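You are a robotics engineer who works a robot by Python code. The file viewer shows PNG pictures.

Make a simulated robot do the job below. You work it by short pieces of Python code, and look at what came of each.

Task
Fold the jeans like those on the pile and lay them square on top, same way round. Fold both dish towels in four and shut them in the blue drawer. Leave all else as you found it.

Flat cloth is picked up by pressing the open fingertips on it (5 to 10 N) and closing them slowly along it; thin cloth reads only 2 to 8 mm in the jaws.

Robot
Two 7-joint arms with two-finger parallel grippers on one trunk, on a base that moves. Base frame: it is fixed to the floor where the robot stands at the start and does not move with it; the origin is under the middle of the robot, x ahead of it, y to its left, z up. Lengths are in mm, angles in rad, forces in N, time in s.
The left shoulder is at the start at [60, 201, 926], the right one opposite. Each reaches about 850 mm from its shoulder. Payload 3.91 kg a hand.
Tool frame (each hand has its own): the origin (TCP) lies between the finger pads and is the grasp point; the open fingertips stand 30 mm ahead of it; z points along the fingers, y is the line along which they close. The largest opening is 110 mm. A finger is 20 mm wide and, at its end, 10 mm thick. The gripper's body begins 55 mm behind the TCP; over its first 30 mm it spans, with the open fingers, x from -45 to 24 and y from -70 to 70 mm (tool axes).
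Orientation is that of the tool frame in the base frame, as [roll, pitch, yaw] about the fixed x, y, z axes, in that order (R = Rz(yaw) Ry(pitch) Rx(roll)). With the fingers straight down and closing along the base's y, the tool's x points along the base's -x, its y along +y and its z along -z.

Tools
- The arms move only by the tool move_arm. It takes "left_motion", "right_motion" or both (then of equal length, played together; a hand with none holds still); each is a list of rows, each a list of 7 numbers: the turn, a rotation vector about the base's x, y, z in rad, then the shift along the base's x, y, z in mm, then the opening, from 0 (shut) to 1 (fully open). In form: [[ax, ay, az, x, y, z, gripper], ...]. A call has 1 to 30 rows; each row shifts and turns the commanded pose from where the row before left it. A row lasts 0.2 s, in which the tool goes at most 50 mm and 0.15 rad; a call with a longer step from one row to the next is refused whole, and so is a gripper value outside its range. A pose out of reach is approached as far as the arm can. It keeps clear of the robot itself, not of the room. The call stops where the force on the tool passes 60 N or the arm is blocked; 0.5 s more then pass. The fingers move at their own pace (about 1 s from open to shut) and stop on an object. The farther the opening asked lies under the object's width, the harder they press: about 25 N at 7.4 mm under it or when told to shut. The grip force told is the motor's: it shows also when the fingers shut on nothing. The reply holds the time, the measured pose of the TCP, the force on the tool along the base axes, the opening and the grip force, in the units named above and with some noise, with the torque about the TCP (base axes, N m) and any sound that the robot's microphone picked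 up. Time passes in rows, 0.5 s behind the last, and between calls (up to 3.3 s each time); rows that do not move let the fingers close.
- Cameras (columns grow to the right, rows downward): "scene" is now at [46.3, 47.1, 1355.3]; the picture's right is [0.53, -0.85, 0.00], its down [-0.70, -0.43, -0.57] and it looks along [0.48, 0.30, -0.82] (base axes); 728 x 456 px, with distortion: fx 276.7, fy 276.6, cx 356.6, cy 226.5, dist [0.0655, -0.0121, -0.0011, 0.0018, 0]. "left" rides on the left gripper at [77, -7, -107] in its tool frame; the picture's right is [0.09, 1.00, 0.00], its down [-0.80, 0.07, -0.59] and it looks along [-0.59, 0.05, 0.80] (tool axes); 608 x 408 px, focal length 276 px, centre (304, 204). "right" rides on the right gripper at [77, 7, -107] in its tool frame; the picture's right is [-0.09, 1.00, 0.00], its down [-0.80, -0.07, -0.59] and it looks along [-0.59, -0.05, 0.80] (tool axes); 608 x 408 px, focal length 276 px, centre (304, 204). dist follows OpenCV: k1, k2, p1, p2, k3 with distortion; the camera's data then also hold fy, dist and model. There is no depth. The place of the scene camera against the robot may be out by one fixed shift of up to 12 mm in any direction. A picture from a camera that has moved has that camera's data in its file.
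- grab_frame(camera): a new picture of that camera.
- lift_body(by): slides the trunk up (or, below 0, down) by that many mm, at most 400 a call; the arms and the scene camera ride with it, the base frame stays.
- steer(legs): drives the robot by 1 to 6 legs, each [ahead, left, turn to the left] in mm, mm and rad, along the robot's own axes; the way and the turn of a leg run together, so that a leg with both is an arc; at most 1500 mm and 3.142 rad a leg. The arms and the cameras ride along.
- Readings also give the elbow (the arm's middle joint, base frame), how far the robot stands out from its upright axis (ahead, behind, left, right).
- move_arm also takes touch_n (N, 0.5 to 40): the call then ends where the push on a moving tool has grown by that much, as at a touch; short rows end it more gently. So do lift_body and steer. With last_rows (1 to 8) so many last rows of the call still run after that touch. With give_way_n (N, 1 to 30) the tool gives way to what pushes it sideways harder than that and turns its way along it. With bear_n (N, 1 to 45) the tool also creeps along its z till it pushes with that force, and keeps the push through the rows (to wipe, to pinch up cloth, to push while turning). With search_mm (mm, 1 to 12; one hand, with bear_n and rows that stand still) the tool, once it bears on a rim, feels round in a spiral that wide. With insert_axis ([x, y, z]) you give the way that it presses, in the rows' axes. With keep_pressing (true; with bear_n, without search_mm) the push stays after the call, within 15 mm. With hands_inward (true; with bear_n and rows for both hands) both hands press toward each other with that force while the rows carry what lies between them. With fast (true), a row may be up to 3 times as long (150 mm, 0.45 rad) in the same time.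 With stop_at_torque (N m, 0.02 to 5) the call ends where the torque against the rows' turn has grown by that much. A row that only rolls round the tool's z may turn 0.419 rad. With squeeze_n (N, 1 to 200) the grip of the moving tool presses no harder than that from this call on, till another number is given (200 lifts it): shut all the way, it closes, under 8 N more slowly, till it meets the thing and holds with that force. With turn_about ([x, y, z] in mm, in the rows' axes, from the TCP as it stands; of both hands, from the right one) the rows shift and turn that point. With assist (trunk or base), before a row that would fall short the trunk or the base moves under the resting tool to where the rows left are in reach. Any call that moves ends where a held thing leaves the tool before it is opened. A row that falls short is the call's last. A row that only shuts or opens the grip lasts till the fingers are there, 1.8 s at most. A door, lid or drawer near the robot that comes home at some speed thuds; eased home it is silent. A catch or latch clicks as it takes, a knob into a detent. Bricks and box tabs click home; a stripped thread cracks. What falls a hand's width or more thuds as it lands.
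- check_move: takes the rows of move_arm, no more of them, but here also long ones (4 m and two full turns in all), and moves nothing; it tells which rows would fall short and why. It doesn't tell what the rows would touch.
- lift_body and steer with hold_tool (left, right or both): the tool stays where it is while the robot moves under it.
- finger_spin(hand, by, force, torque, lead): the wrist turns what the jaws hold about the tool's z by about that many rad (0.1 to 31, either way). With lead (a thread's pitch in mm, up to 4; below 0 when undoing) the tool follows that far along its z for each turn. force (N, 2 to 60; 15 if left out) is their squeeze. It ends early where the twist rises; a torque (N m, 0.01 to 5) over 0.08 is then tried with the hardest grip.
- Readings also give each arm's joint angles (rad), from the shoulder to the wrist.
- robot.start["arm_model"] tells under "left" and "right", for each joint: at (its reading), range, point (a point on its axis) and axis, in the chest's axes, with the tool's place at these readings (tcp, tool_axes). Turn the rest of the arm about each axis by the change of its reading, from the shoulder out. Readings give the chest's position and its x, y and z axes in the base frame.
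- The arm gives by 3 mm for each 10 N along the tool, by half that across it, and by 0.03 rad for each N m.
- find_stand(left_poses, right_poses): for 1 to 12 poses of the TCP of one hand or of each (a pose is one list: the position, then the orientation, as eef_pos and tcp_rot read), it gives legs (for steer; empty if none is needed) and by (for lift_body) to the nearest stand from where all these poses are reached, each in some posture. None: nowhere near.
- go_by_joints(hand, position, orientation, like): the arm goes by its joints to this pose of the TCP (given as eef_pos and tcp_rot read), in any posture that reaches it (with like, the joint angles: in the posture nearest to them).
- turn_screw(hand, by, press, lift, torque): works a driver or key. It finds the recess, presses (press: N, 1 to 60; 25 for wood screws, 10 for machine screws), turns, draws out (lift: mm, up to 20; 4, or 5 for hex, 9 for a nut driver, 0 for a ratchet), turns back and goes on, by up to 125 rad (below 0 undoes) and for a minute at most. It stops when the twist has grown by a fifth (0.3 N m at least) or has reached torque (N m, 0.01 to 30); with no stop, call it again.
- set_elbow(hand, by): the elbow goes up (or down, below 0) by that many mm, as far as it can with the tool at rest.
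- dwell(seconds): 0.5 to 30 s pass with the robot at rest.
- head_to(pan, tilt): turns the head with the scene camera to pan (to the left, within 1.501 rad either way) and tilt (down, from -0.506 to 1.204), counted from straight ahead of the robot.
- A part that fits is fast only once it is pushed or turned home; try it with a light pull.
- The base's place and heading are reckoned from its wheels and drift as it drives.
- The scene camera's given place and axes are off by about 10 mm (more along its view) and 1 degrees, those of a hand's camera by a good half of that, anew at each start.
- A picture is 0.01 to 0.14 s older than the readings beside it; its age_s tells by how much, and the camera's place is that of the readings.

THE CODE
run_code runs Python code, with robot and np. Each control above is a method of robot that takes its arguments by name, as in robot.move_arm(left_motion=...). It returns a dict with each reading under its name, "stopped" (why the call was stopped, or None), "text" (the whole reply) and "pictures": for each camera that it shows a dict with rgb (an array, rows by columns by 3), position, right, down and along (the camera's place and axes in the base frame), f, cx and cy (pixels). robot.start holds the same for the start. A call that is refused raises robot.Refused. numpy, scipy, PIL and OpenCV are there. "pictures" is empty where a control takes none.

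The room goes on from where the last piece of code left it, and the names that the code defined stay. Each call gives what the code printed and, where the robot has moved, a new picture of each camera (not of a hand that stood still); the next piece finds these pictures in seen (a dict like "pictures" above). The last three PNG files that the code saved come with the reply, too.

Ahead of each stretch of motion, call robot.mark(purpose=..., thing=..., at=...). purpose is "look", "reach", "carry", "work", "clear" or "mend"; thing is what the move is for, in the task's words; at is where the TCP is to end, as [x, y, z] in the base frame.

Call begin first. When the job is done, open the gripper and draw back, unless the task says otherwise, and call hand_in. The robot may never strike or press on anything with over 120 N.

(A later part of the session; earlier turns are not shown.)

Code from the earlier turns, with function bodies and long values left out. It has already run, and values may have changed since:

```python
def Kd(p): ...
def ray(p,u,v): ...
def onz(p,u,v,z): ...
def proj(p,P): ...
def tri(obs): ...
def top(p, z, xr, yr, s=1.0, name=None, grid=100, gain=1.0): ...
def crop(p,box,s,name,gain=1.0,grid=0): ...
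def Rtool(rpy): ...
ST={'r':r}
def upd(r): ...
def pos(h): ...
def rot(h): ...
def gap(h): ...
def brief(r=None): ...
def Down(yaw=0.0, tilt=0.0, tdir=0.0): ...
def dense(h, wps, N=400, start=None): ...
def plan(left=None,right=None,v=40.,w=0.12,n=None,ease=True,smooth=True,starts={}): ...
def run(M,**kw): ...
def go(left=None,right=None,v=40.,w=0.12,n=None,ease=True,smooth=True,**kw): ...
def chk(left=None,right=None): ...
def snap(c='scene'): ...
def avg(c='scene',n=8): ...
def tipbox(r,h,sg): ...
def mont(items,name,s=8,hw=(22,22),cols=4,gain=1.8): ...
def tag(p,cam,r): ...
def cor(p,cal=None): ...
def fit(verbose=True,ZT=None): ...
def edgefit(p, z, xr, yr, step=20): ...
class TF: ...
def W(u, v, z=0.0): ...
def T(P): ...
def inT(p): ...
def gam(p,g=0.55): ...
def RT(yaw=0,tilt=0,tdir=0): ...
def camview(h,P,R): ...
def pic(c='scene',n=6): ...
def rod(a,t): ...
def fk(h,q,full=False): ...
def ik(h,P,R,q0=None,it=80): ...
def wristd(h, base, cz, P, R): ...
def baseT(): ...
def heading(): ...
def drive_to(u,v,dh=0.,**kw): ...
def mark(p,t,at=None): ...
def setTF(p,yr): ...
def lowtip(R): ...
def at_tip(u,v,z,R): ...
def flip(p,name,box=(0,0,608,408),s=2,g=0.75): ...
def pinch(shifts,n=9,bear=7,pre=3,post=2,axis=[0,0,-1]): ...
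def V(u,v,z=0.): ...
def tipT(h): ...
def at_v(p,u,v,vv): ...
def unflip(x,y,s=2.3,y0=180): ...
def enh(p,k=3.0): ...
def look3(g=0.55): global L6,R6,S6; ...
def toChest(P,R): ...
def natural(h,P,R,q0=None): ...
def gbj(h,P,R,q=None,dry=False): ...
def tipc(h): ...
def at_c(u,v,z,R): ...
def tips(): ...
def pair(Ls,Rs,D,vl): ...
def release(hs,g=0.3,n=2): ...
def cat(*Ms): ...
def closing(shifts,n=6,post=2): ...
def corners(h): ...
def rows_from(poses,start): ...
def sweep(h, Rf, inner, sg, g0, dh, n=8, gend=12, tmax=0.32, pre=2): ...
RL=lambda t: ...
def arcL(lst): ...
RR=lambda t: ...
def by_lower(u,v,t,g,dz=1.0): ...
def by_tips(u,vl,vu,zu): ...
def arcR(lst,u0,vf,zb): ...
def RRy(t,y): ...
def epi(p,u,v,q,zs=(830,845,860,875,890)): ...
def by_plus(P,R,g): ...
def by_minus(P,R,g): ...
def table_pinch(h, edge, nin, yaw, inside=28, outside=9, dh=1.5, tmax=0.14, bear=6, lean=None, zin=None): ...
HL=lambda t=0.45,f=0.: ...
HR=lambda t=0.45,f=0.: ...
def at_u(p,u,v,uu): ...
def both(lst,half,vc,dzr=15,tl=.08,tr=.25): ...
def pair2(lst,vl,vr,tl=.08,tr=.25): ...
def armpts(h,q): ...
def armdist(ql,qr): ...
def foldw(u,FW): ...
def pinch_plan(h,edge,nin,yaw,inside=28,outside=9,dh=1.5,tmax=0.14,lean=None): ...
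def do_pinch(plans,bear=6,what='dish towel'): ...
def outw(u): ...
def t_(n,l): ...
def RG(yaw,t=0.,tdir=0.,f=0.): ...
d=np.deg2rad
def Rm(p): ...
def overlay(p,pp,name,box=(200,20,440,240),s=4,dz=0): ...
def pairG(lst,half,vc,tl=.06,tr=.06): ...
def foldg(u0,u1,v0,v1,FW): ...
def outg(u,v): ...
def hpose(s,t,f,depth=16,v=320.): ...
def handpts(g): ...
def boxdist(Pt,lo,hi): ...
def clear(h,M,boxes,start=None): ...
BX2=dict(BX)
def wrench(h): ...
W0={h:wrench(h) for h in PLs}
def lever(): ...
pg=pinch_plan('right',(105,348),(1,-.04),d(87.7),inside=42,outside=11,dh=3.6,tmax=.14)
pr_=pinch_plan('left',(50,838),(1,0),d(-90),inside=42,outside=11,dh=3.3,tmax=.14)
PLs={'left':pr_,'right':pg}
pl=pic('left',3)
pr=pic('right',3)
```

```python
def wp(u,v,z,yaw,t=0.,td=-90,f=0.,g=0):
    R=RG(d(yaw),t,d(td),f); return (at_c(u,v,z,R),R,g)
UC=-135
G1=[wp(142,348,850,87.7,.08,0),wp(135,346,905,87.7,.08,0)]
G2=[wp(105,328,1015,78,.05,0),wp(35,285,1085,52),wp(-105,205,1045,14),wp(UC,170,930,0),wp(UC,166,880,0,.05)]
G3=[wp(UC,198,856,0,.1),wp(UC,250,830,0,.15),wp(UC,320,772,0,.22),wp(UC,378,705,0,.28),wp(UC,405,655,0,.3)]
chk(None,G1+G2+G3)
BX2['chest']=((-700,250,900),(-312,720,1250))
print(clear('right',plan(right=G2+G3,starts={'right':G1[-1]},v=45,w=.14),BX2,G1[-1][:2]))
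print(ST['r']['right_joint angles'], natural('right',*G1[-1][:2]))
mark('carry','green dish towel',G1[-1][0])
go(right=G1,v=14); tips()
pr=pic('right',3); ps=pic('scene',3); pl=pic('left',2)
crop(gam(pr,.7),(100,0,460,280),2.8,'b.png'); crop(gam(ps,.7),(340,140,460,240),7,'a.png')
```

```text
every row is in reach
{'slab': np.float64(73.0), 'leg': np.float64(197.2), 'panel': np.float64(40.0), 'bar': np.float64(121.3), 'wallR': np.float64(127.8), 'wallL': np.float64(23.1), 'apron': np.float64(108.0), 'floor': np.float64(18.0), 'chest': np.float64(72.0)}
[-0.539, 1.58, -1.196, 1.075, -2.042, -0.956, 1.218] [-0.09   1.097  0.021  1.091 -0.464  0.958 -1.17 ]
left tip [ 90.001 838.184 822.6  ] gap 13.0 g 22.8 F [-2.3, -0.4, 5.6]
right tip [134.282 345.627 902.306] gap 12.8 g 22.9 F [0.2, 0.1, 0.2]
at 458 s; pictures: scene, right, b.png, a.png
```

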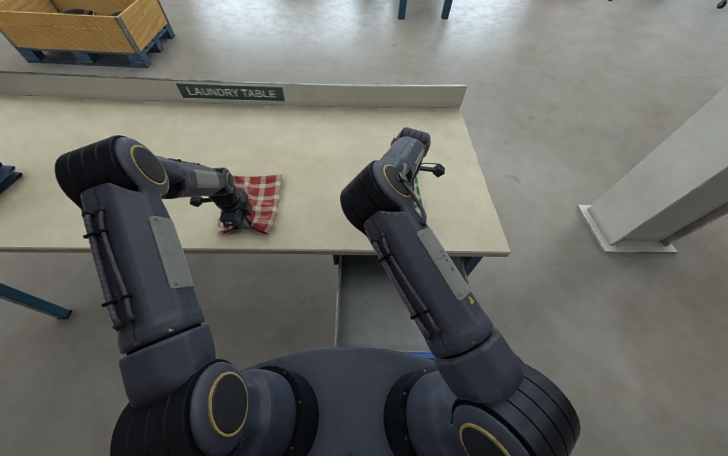

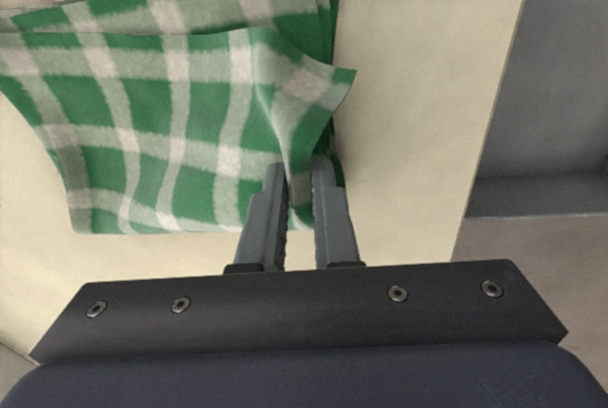

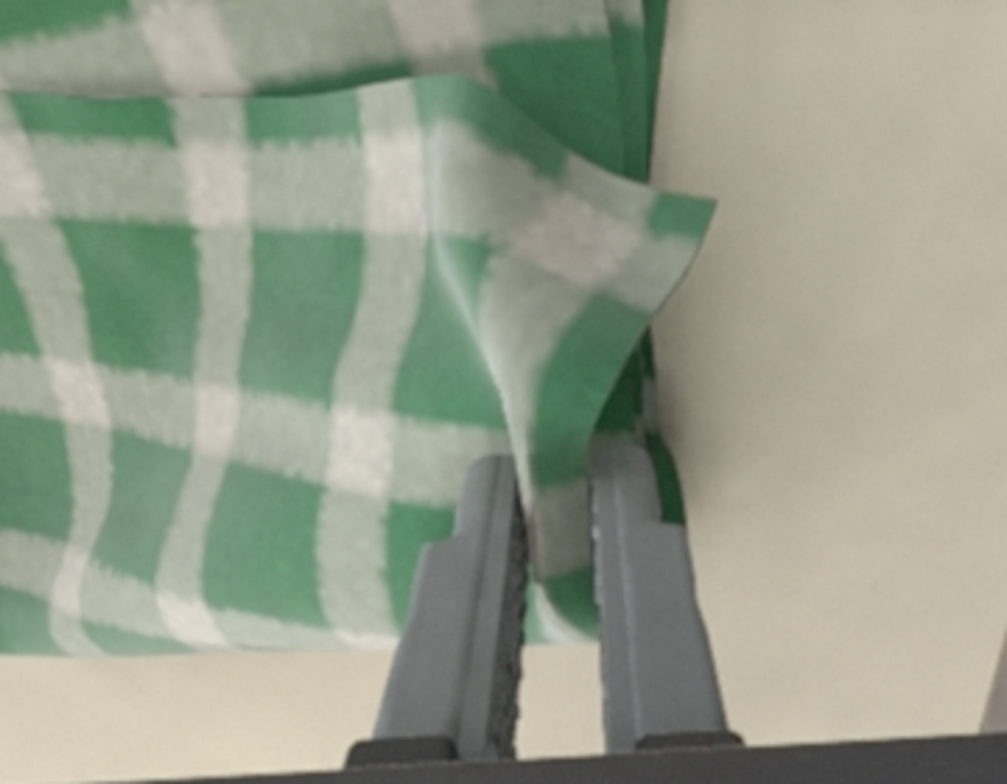

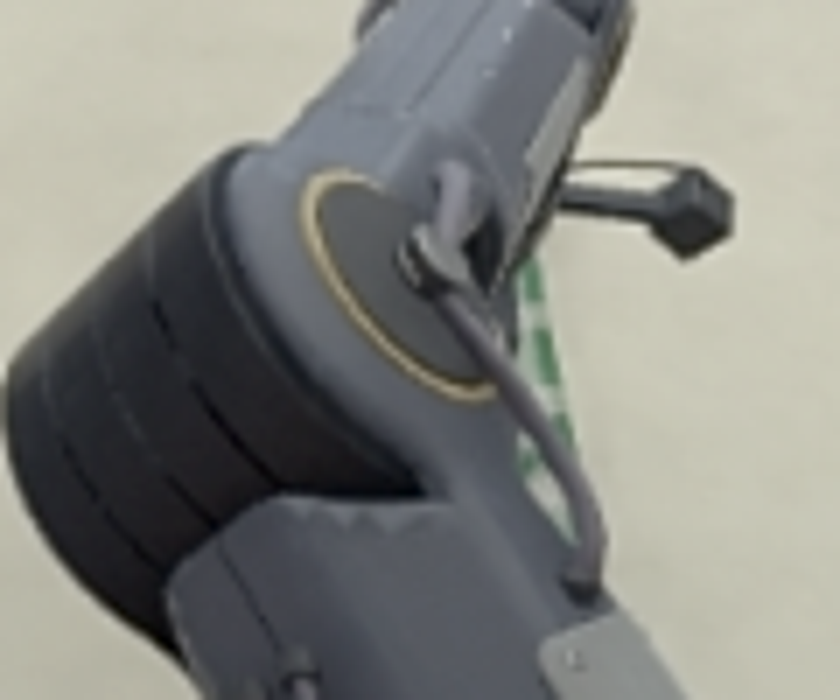

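```python
pr=pic('right',6); PR=inT(pr)
crop(gam(pr,.55),(250,0,390,220),4.6,'b.png',grid=10)
print([onz(PR,x,y,822).round(0) for x,y in ((338,2),(333,60),(334,135),(343,175),(316,5),(328,5))])
top(inT(gam(pr,.7)),823,(80,400),(220,480),3,'a.png',20)
pl=pic('left',4); crop(gam(pl,.55),(220,0,400,260),3.8,'c.png',grid=10)
```

```text
[array([108., 271., 822.]), array([113., 303., 822.]), array([116., 356., 822.]), array([110., 394., 822.]), array([121., 271., 822.]), array([114., 272., 822.])]
at 458 s; pictures: b.png, a.png, c.png
```

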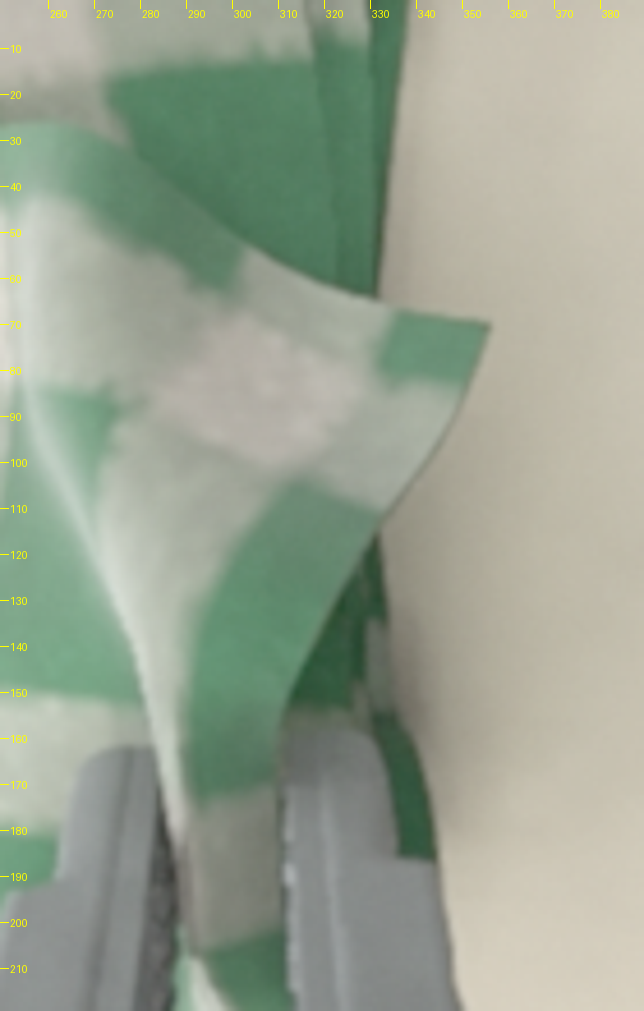

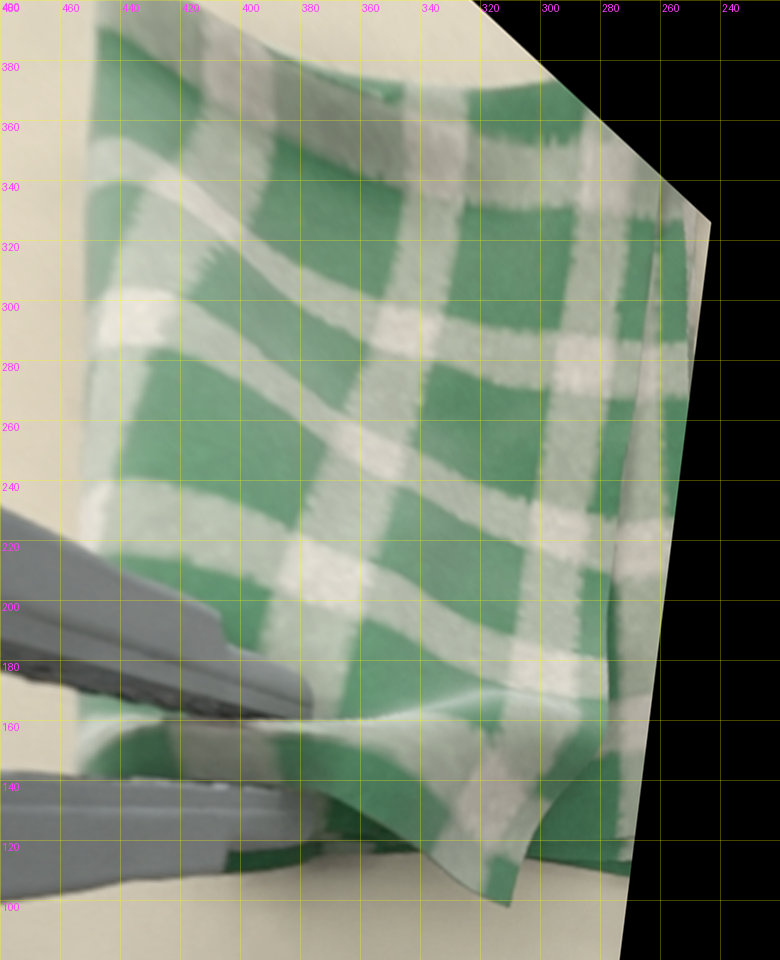

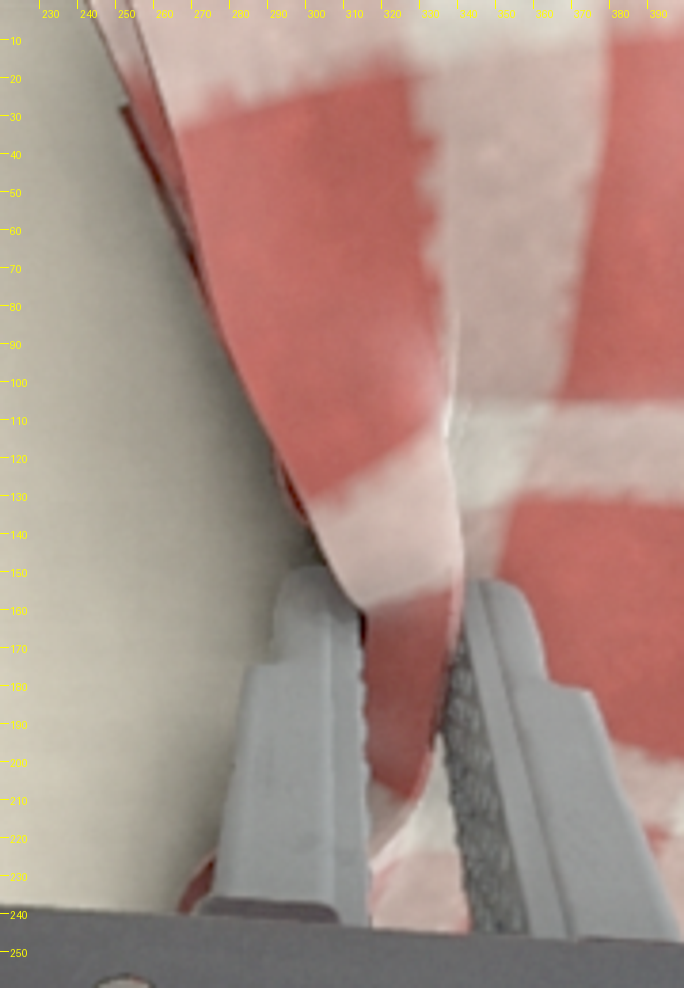

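```python
Rr_=rot('right'); Rl_=rot('left')
Rw=[(at_c(142,347.5,850,Rr_),Rr_,0),(at_c(138,348,831,Rr_),Rr_,0)]
Lw=[(at_c(89.6,838,826,Rl_),Rl_,0),(at_c(87,838,830,Rl_),Rl_,0)]
Rw2=[(at_c(60,348,831,Rr_),Rr_,0),(at_c(-8,348,831,Rr_),Rr_,0)]
Lw2=[(at_c(40,838,830,Rl_),Rl_,0),(at_c(-4,838,830,Rl_),Rl_,0)]
chk(Lw+Lw2,Rw+Rw2)
mark('mend','dish towels',Rw2[0][0])
go(left=Lw+Lw2[:1],right=Rw+Rw2[:1],v=14); tips()
pl=pic('left',3); pr=pic('right',3); ps=pic('scene',3)
crop(gam(pl,.7),(140,0,608,280),2.2,'a.png'); crop(gam(pr,.7),(0,0,468,280),2.2,'b.png')
```

```text
every row is in reach
left tip [ 39.176 837.164 826.984] gap 12.8 g 22.1 F [-0.8, -0.8, -0.8]
right tip [ 60.179 348.294 831.705] gap 12.8 g 22.9 F [0.4, 0.4, 0.1]
at 461 s; pictures: scene, right, left, a.png, b.png
```

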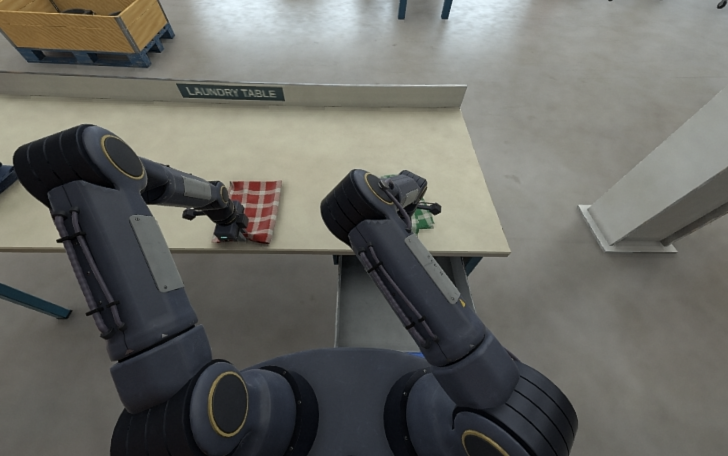

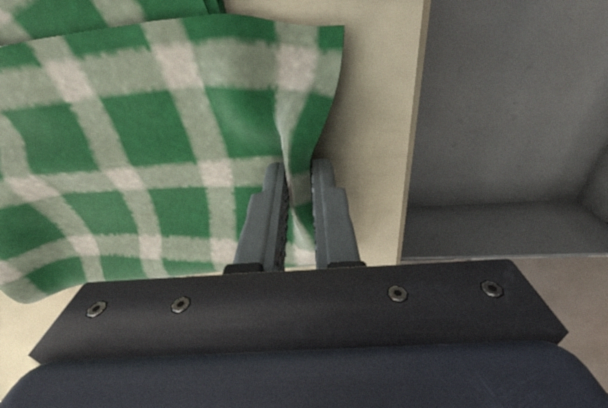

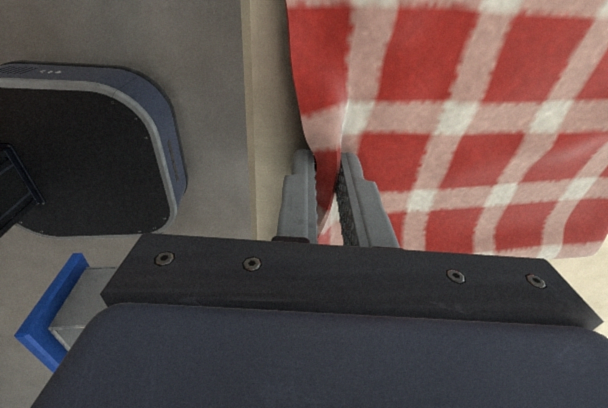

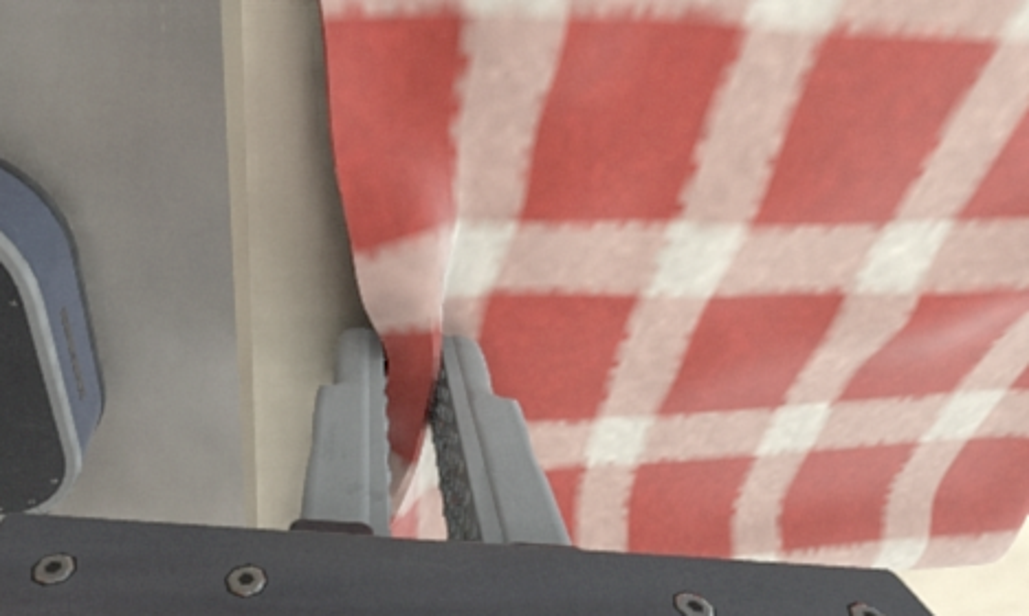

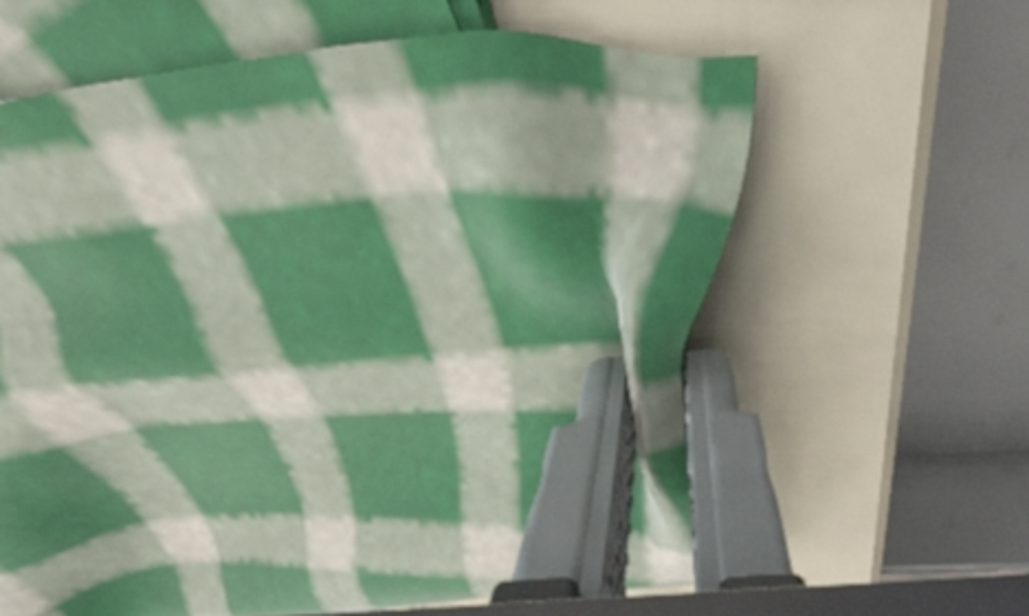

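```python
ps=pic('scene',6); pl=pic('left',4); pr=pic('right',4)
crop(gam(ps,.7),(195,170,305,260),9,'a.png',grid=10)
top(inT(gam(pr,.7)),824,(0,400),(220,500),2.6,'b.png',20)
top(inT(gam(pl,.7)),824,(-20,340),(700,980),2.6,'c.png',20)
```

```text
at 461 s; pictures: a.png, b.png, c.png
```

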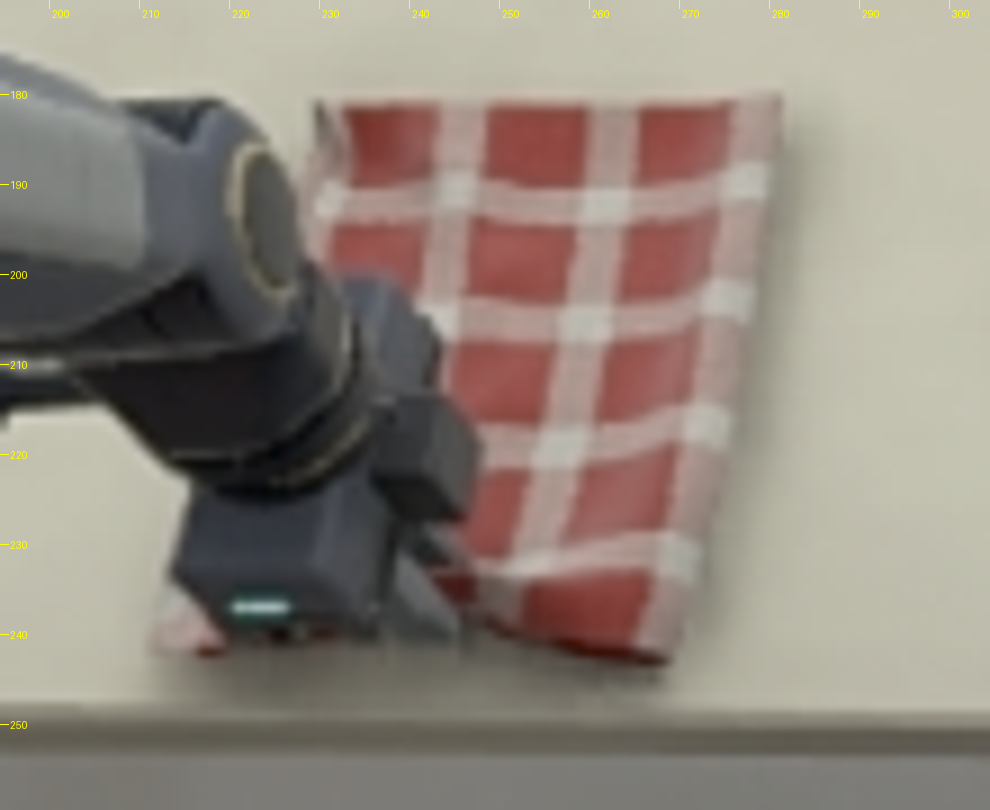

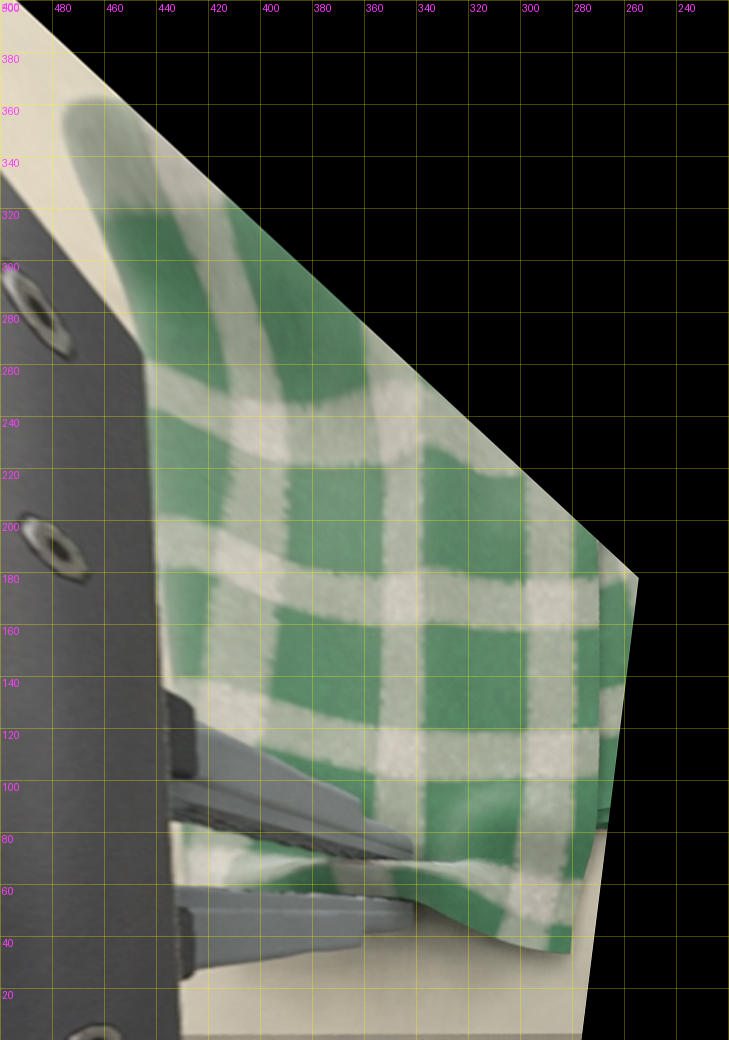

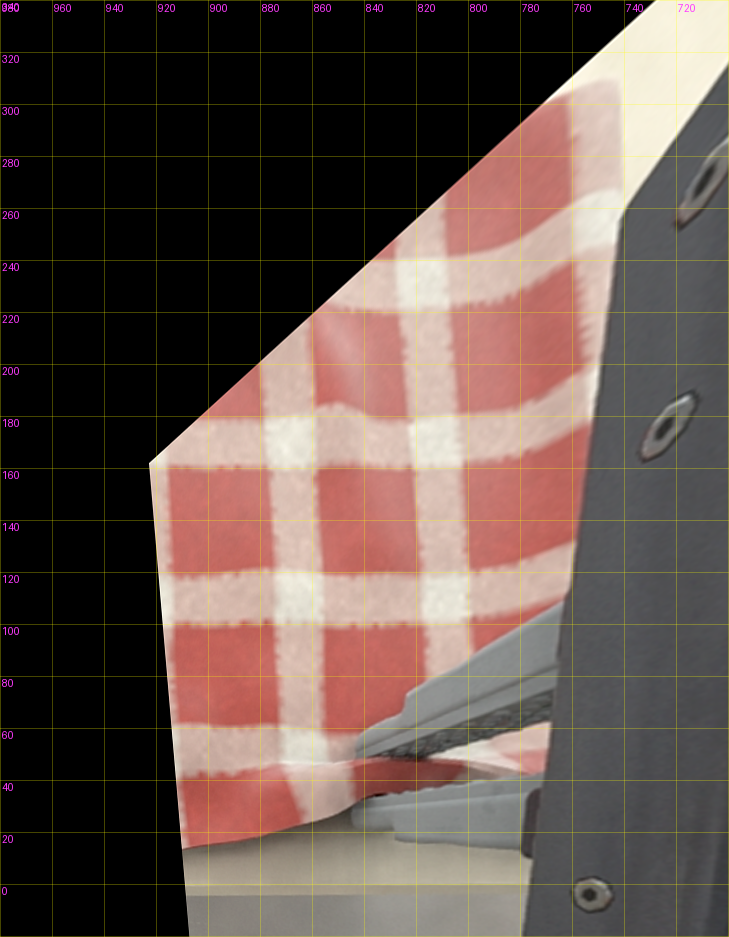

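```python
Rw=[(at_c(85,349,868,Rr_),Rr_,0),(at_c(140,350,892,Rr_),Rr_,0)]
chk(None,Rw)
mark('mend','green dish towel',Rw[-1][0])
go(right=Rw,v=18); tips()
pr=pic('right',4); ps=pic('scene',3)
crop(gam(pr,.7),(0,0,420,280),2.4,'a.png',grid=20)
top(inT(gam(pr,.7)),824,(40,420),(220,500),2.6,'b.png',20)
```

```text
every row is in reach
left tip [ 39.471 837.278 827.084] gap 12.8 g 22.0 F [-0.8, -0.8, -0.5]
right tip [139.905 349.527 891.305] gap 12.8 g 22.5 F [0.0, 0.4, 0.2]
at 463 s; pictures: scene, right, a.png, b.png
```

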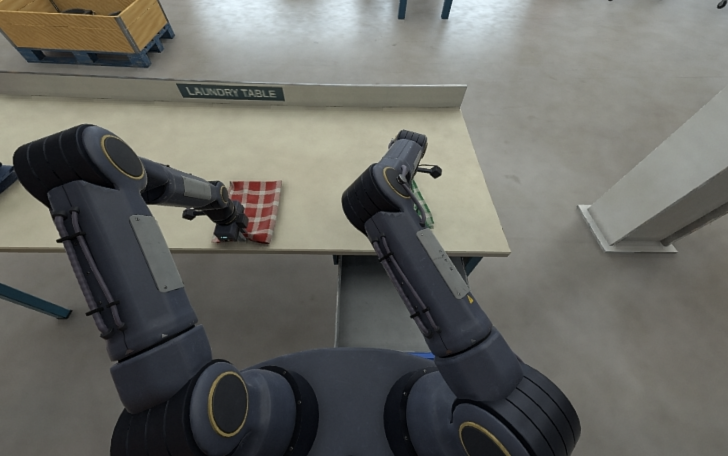

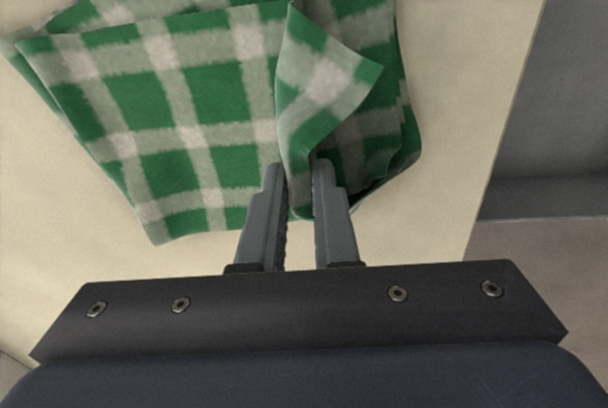

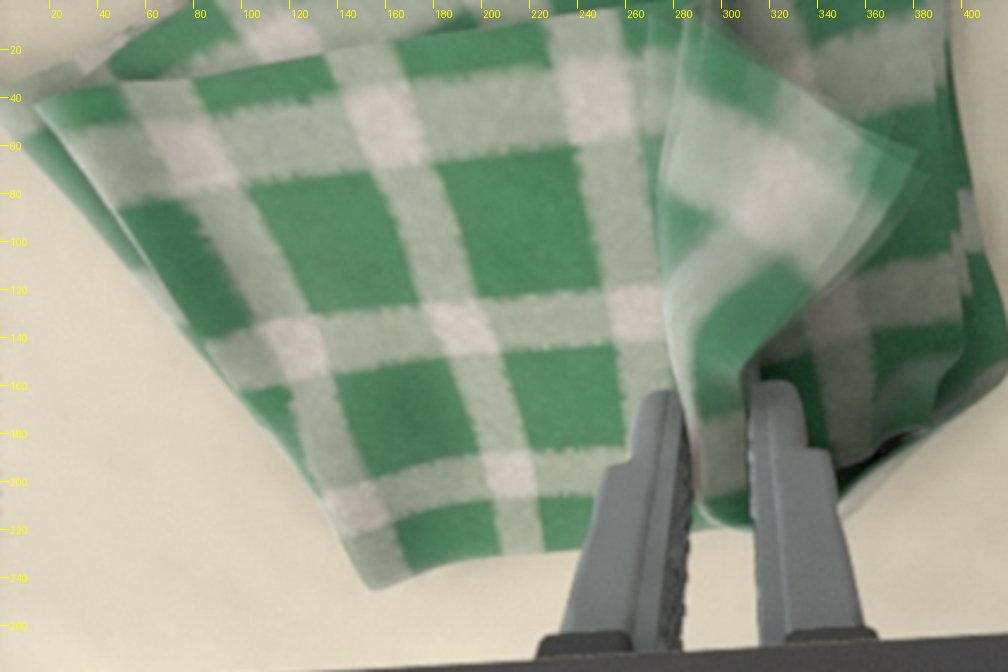

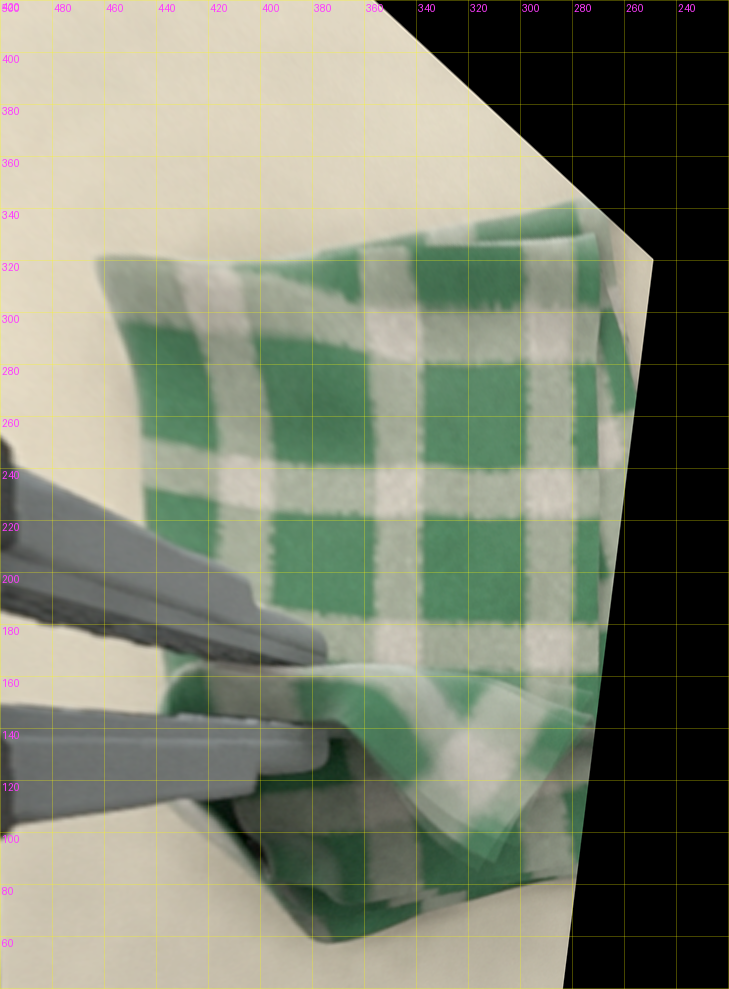

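```python
S=inT(ps)
print([onz(S,x,y,822).round(0) for x,y in ((218,242),(212,241),(231,240.5),(262,242.7),(268,243),(250,239.5))])
pl=pic('left',4); crop(gam(pl,.5),(230,0,380,260),3.8,'c.png',grid=10)
print(corners('left'))
```

```text
[array([ 20., 911., 822.]), array([ 24., 931., 822.]), array([ 26., 873., 822.]), array([ 19., 775., 822.]), array([ 18., 756., 822.]), array([ 30., 815., 822.])]
{'+': [array([ 45.8, 827.3, 828. ]), array([ 45.8, 847.3, 827.9]), array([ 55.7, 827.2, 829.4]), array([ 55.7, 847.2, 829.3])], '-': [array([ 33.1, 827.3, 826.2]), array([ 33.2, 847.3, 826.2]), array([ 23.2, 827.3, 824.9]), array([ 23.3, 847.3, 824.8])]}
at 463 s; pictures: c.png
```

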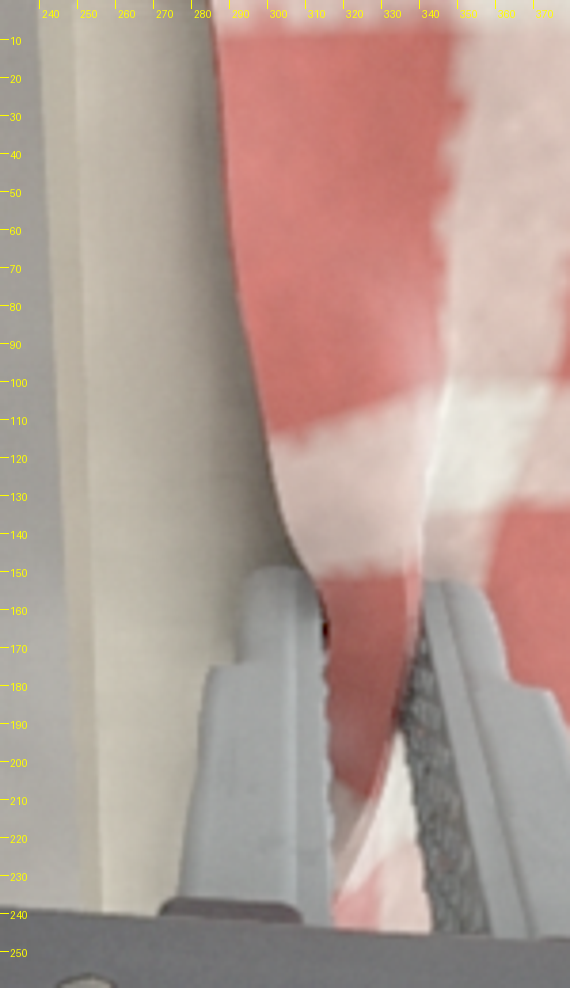

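```python
Rv=RG(d(89),0,0)
Rw=[(at_c(120,349,856,Rv),Rv,0),(at_c(102,348,826,Rv),Rv,0)]
Lw=[(at_c(42,837,860,Rl_),Rl_,0),(at_c(48,836,900,Rl_),Rl_,0)]
chk(Lw,Rw)
mark('mend','green dish towel',Rw[-1][0])
go(left=Lw,right=Rw,v=14); tips()
pr=pic('right',3); ps=pic('scene',4); pl=pic('left',3)
crop(gam(pr,.7),(0,0,460,280),2.2,'a.png',grid=20)
crop(gam(pl,.6),(150,0,608,280),2.2,'b.png',grid=20)
crop(gam(ps,.7),(195,165,305,255),9,'c.png',grid=10)
```

```text
every row is in reach
left tip [ 48.081 836.404 899.692] gap 12.8 g 22.2 F [-0.9, -0.6, -0.8]
right tip [102.478 347.993 826.3  ] gap 12.8 g 22.7 F [0.3, 0.4, 1.4]
at 466 s; pictures: scene, right, left, a.png, b.png, c.png
```

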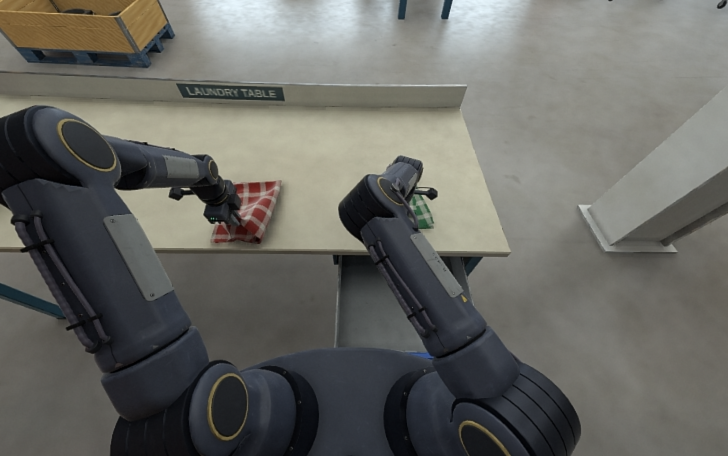

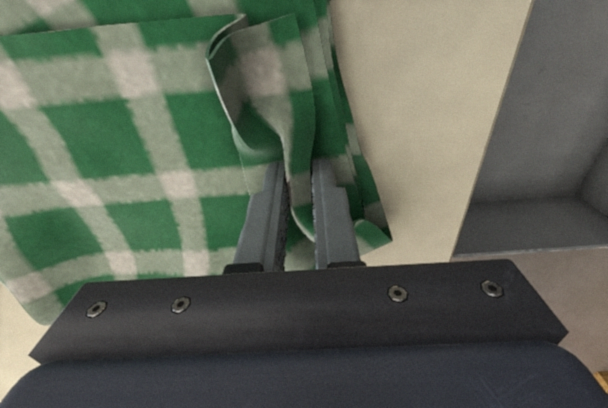

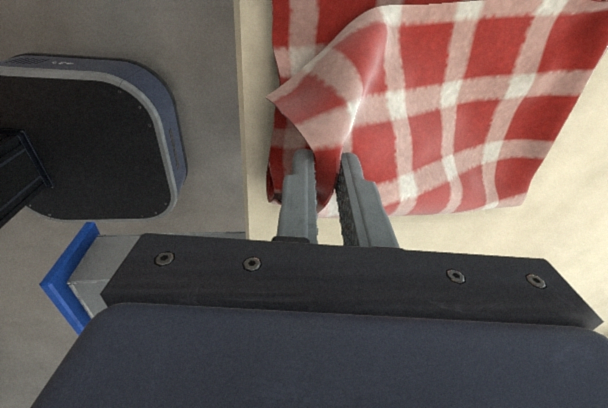

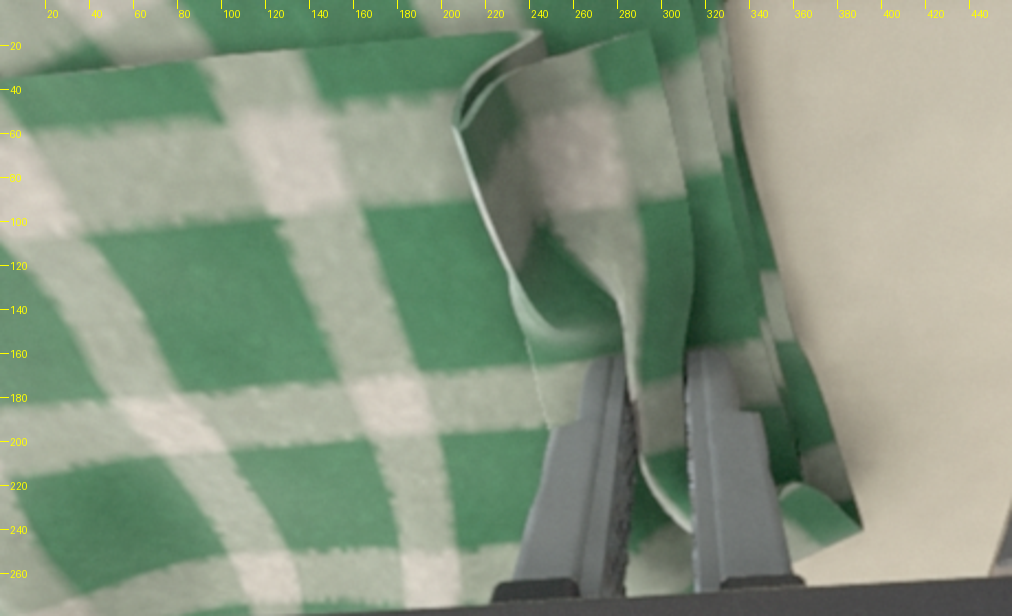

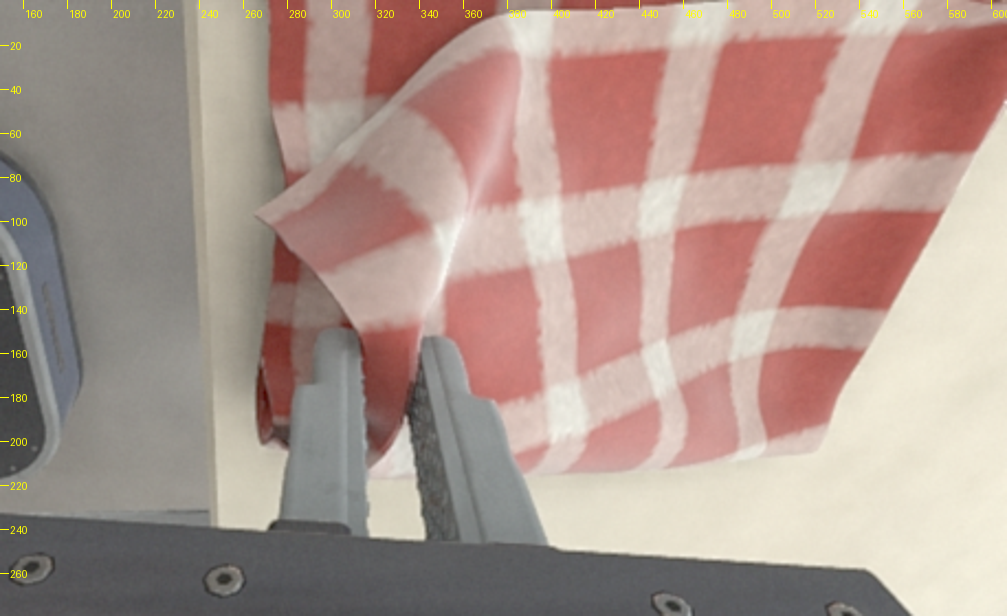

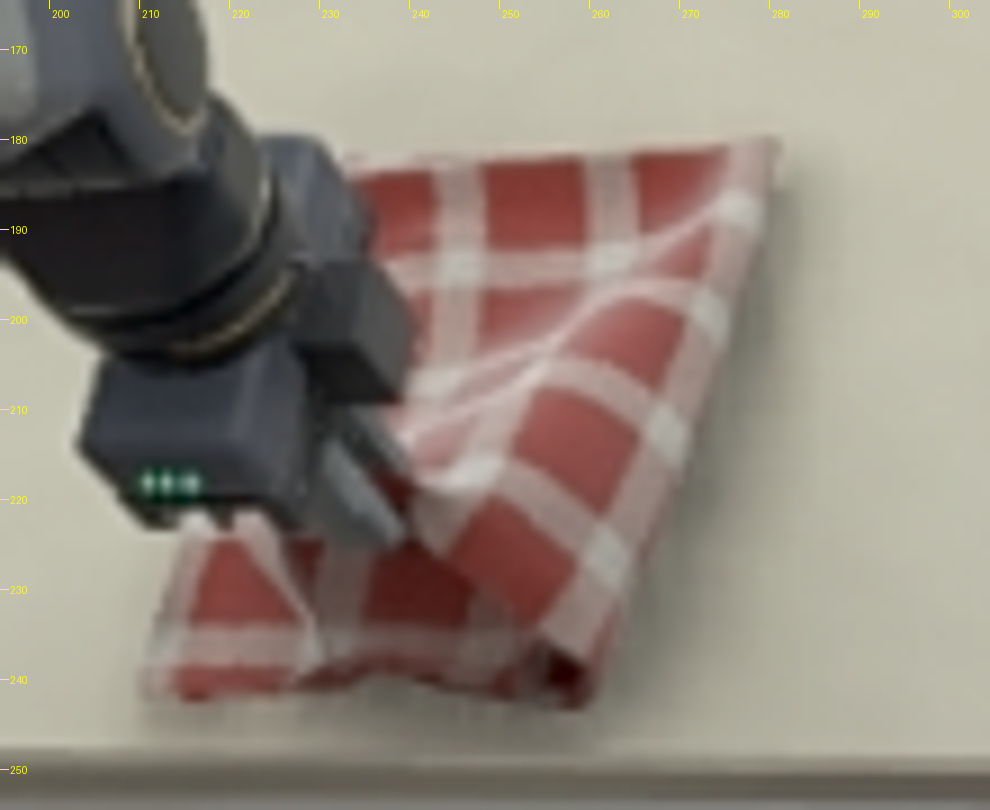

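```python
Rlv=RG(d(-90),0,0)
Lw=[(at_c(52,837,856,Rlv),Rlv,0),(at_c(57,838,826,Rlv),Rlv,0)]
mark('mend','red dish towel',Lw[-1][0])
go(left=Lw,v=16)
mark('work','dish towels',at_c(62,348,824,Rv))
def dragrows(steps,dv=0.): return [[0,0,0,*map(float,V(-s,dv*s,0)),0.] for s in steps]
run({'left_motion':dragrows([0,0,2,4,5,5,5,3]),'right_motion':dragrows([0,0,3,6,9,9,8,5])},bear_n=4,insert_axis=[0,0,-1]); tips()
pr=pic('right',3); ps=pic('scene',4); pl=pic('left',3)
crop(gam(pr,.7),(0,0,460,280),2.2,'a.png',grid=20)
crop(gam(pl,.6),(150,0,608,280),2.2,'b.png',grid=20)
crop(gam(ps,.7),(195,165,305,255),9,'c.png',grid=10)
```

```text
left tip [ 34.213 837.811 823.702] gap 12.8 g 21.9 F [0.6, -0.9, 3.7]
right tip [ 62.815 347.522 825.1  ] gap 13.0 g 23.1 F [1.1, 0.3, 3.4]
at 470 s; pictures: scene, right, left, a.png, b.png, c.png
```

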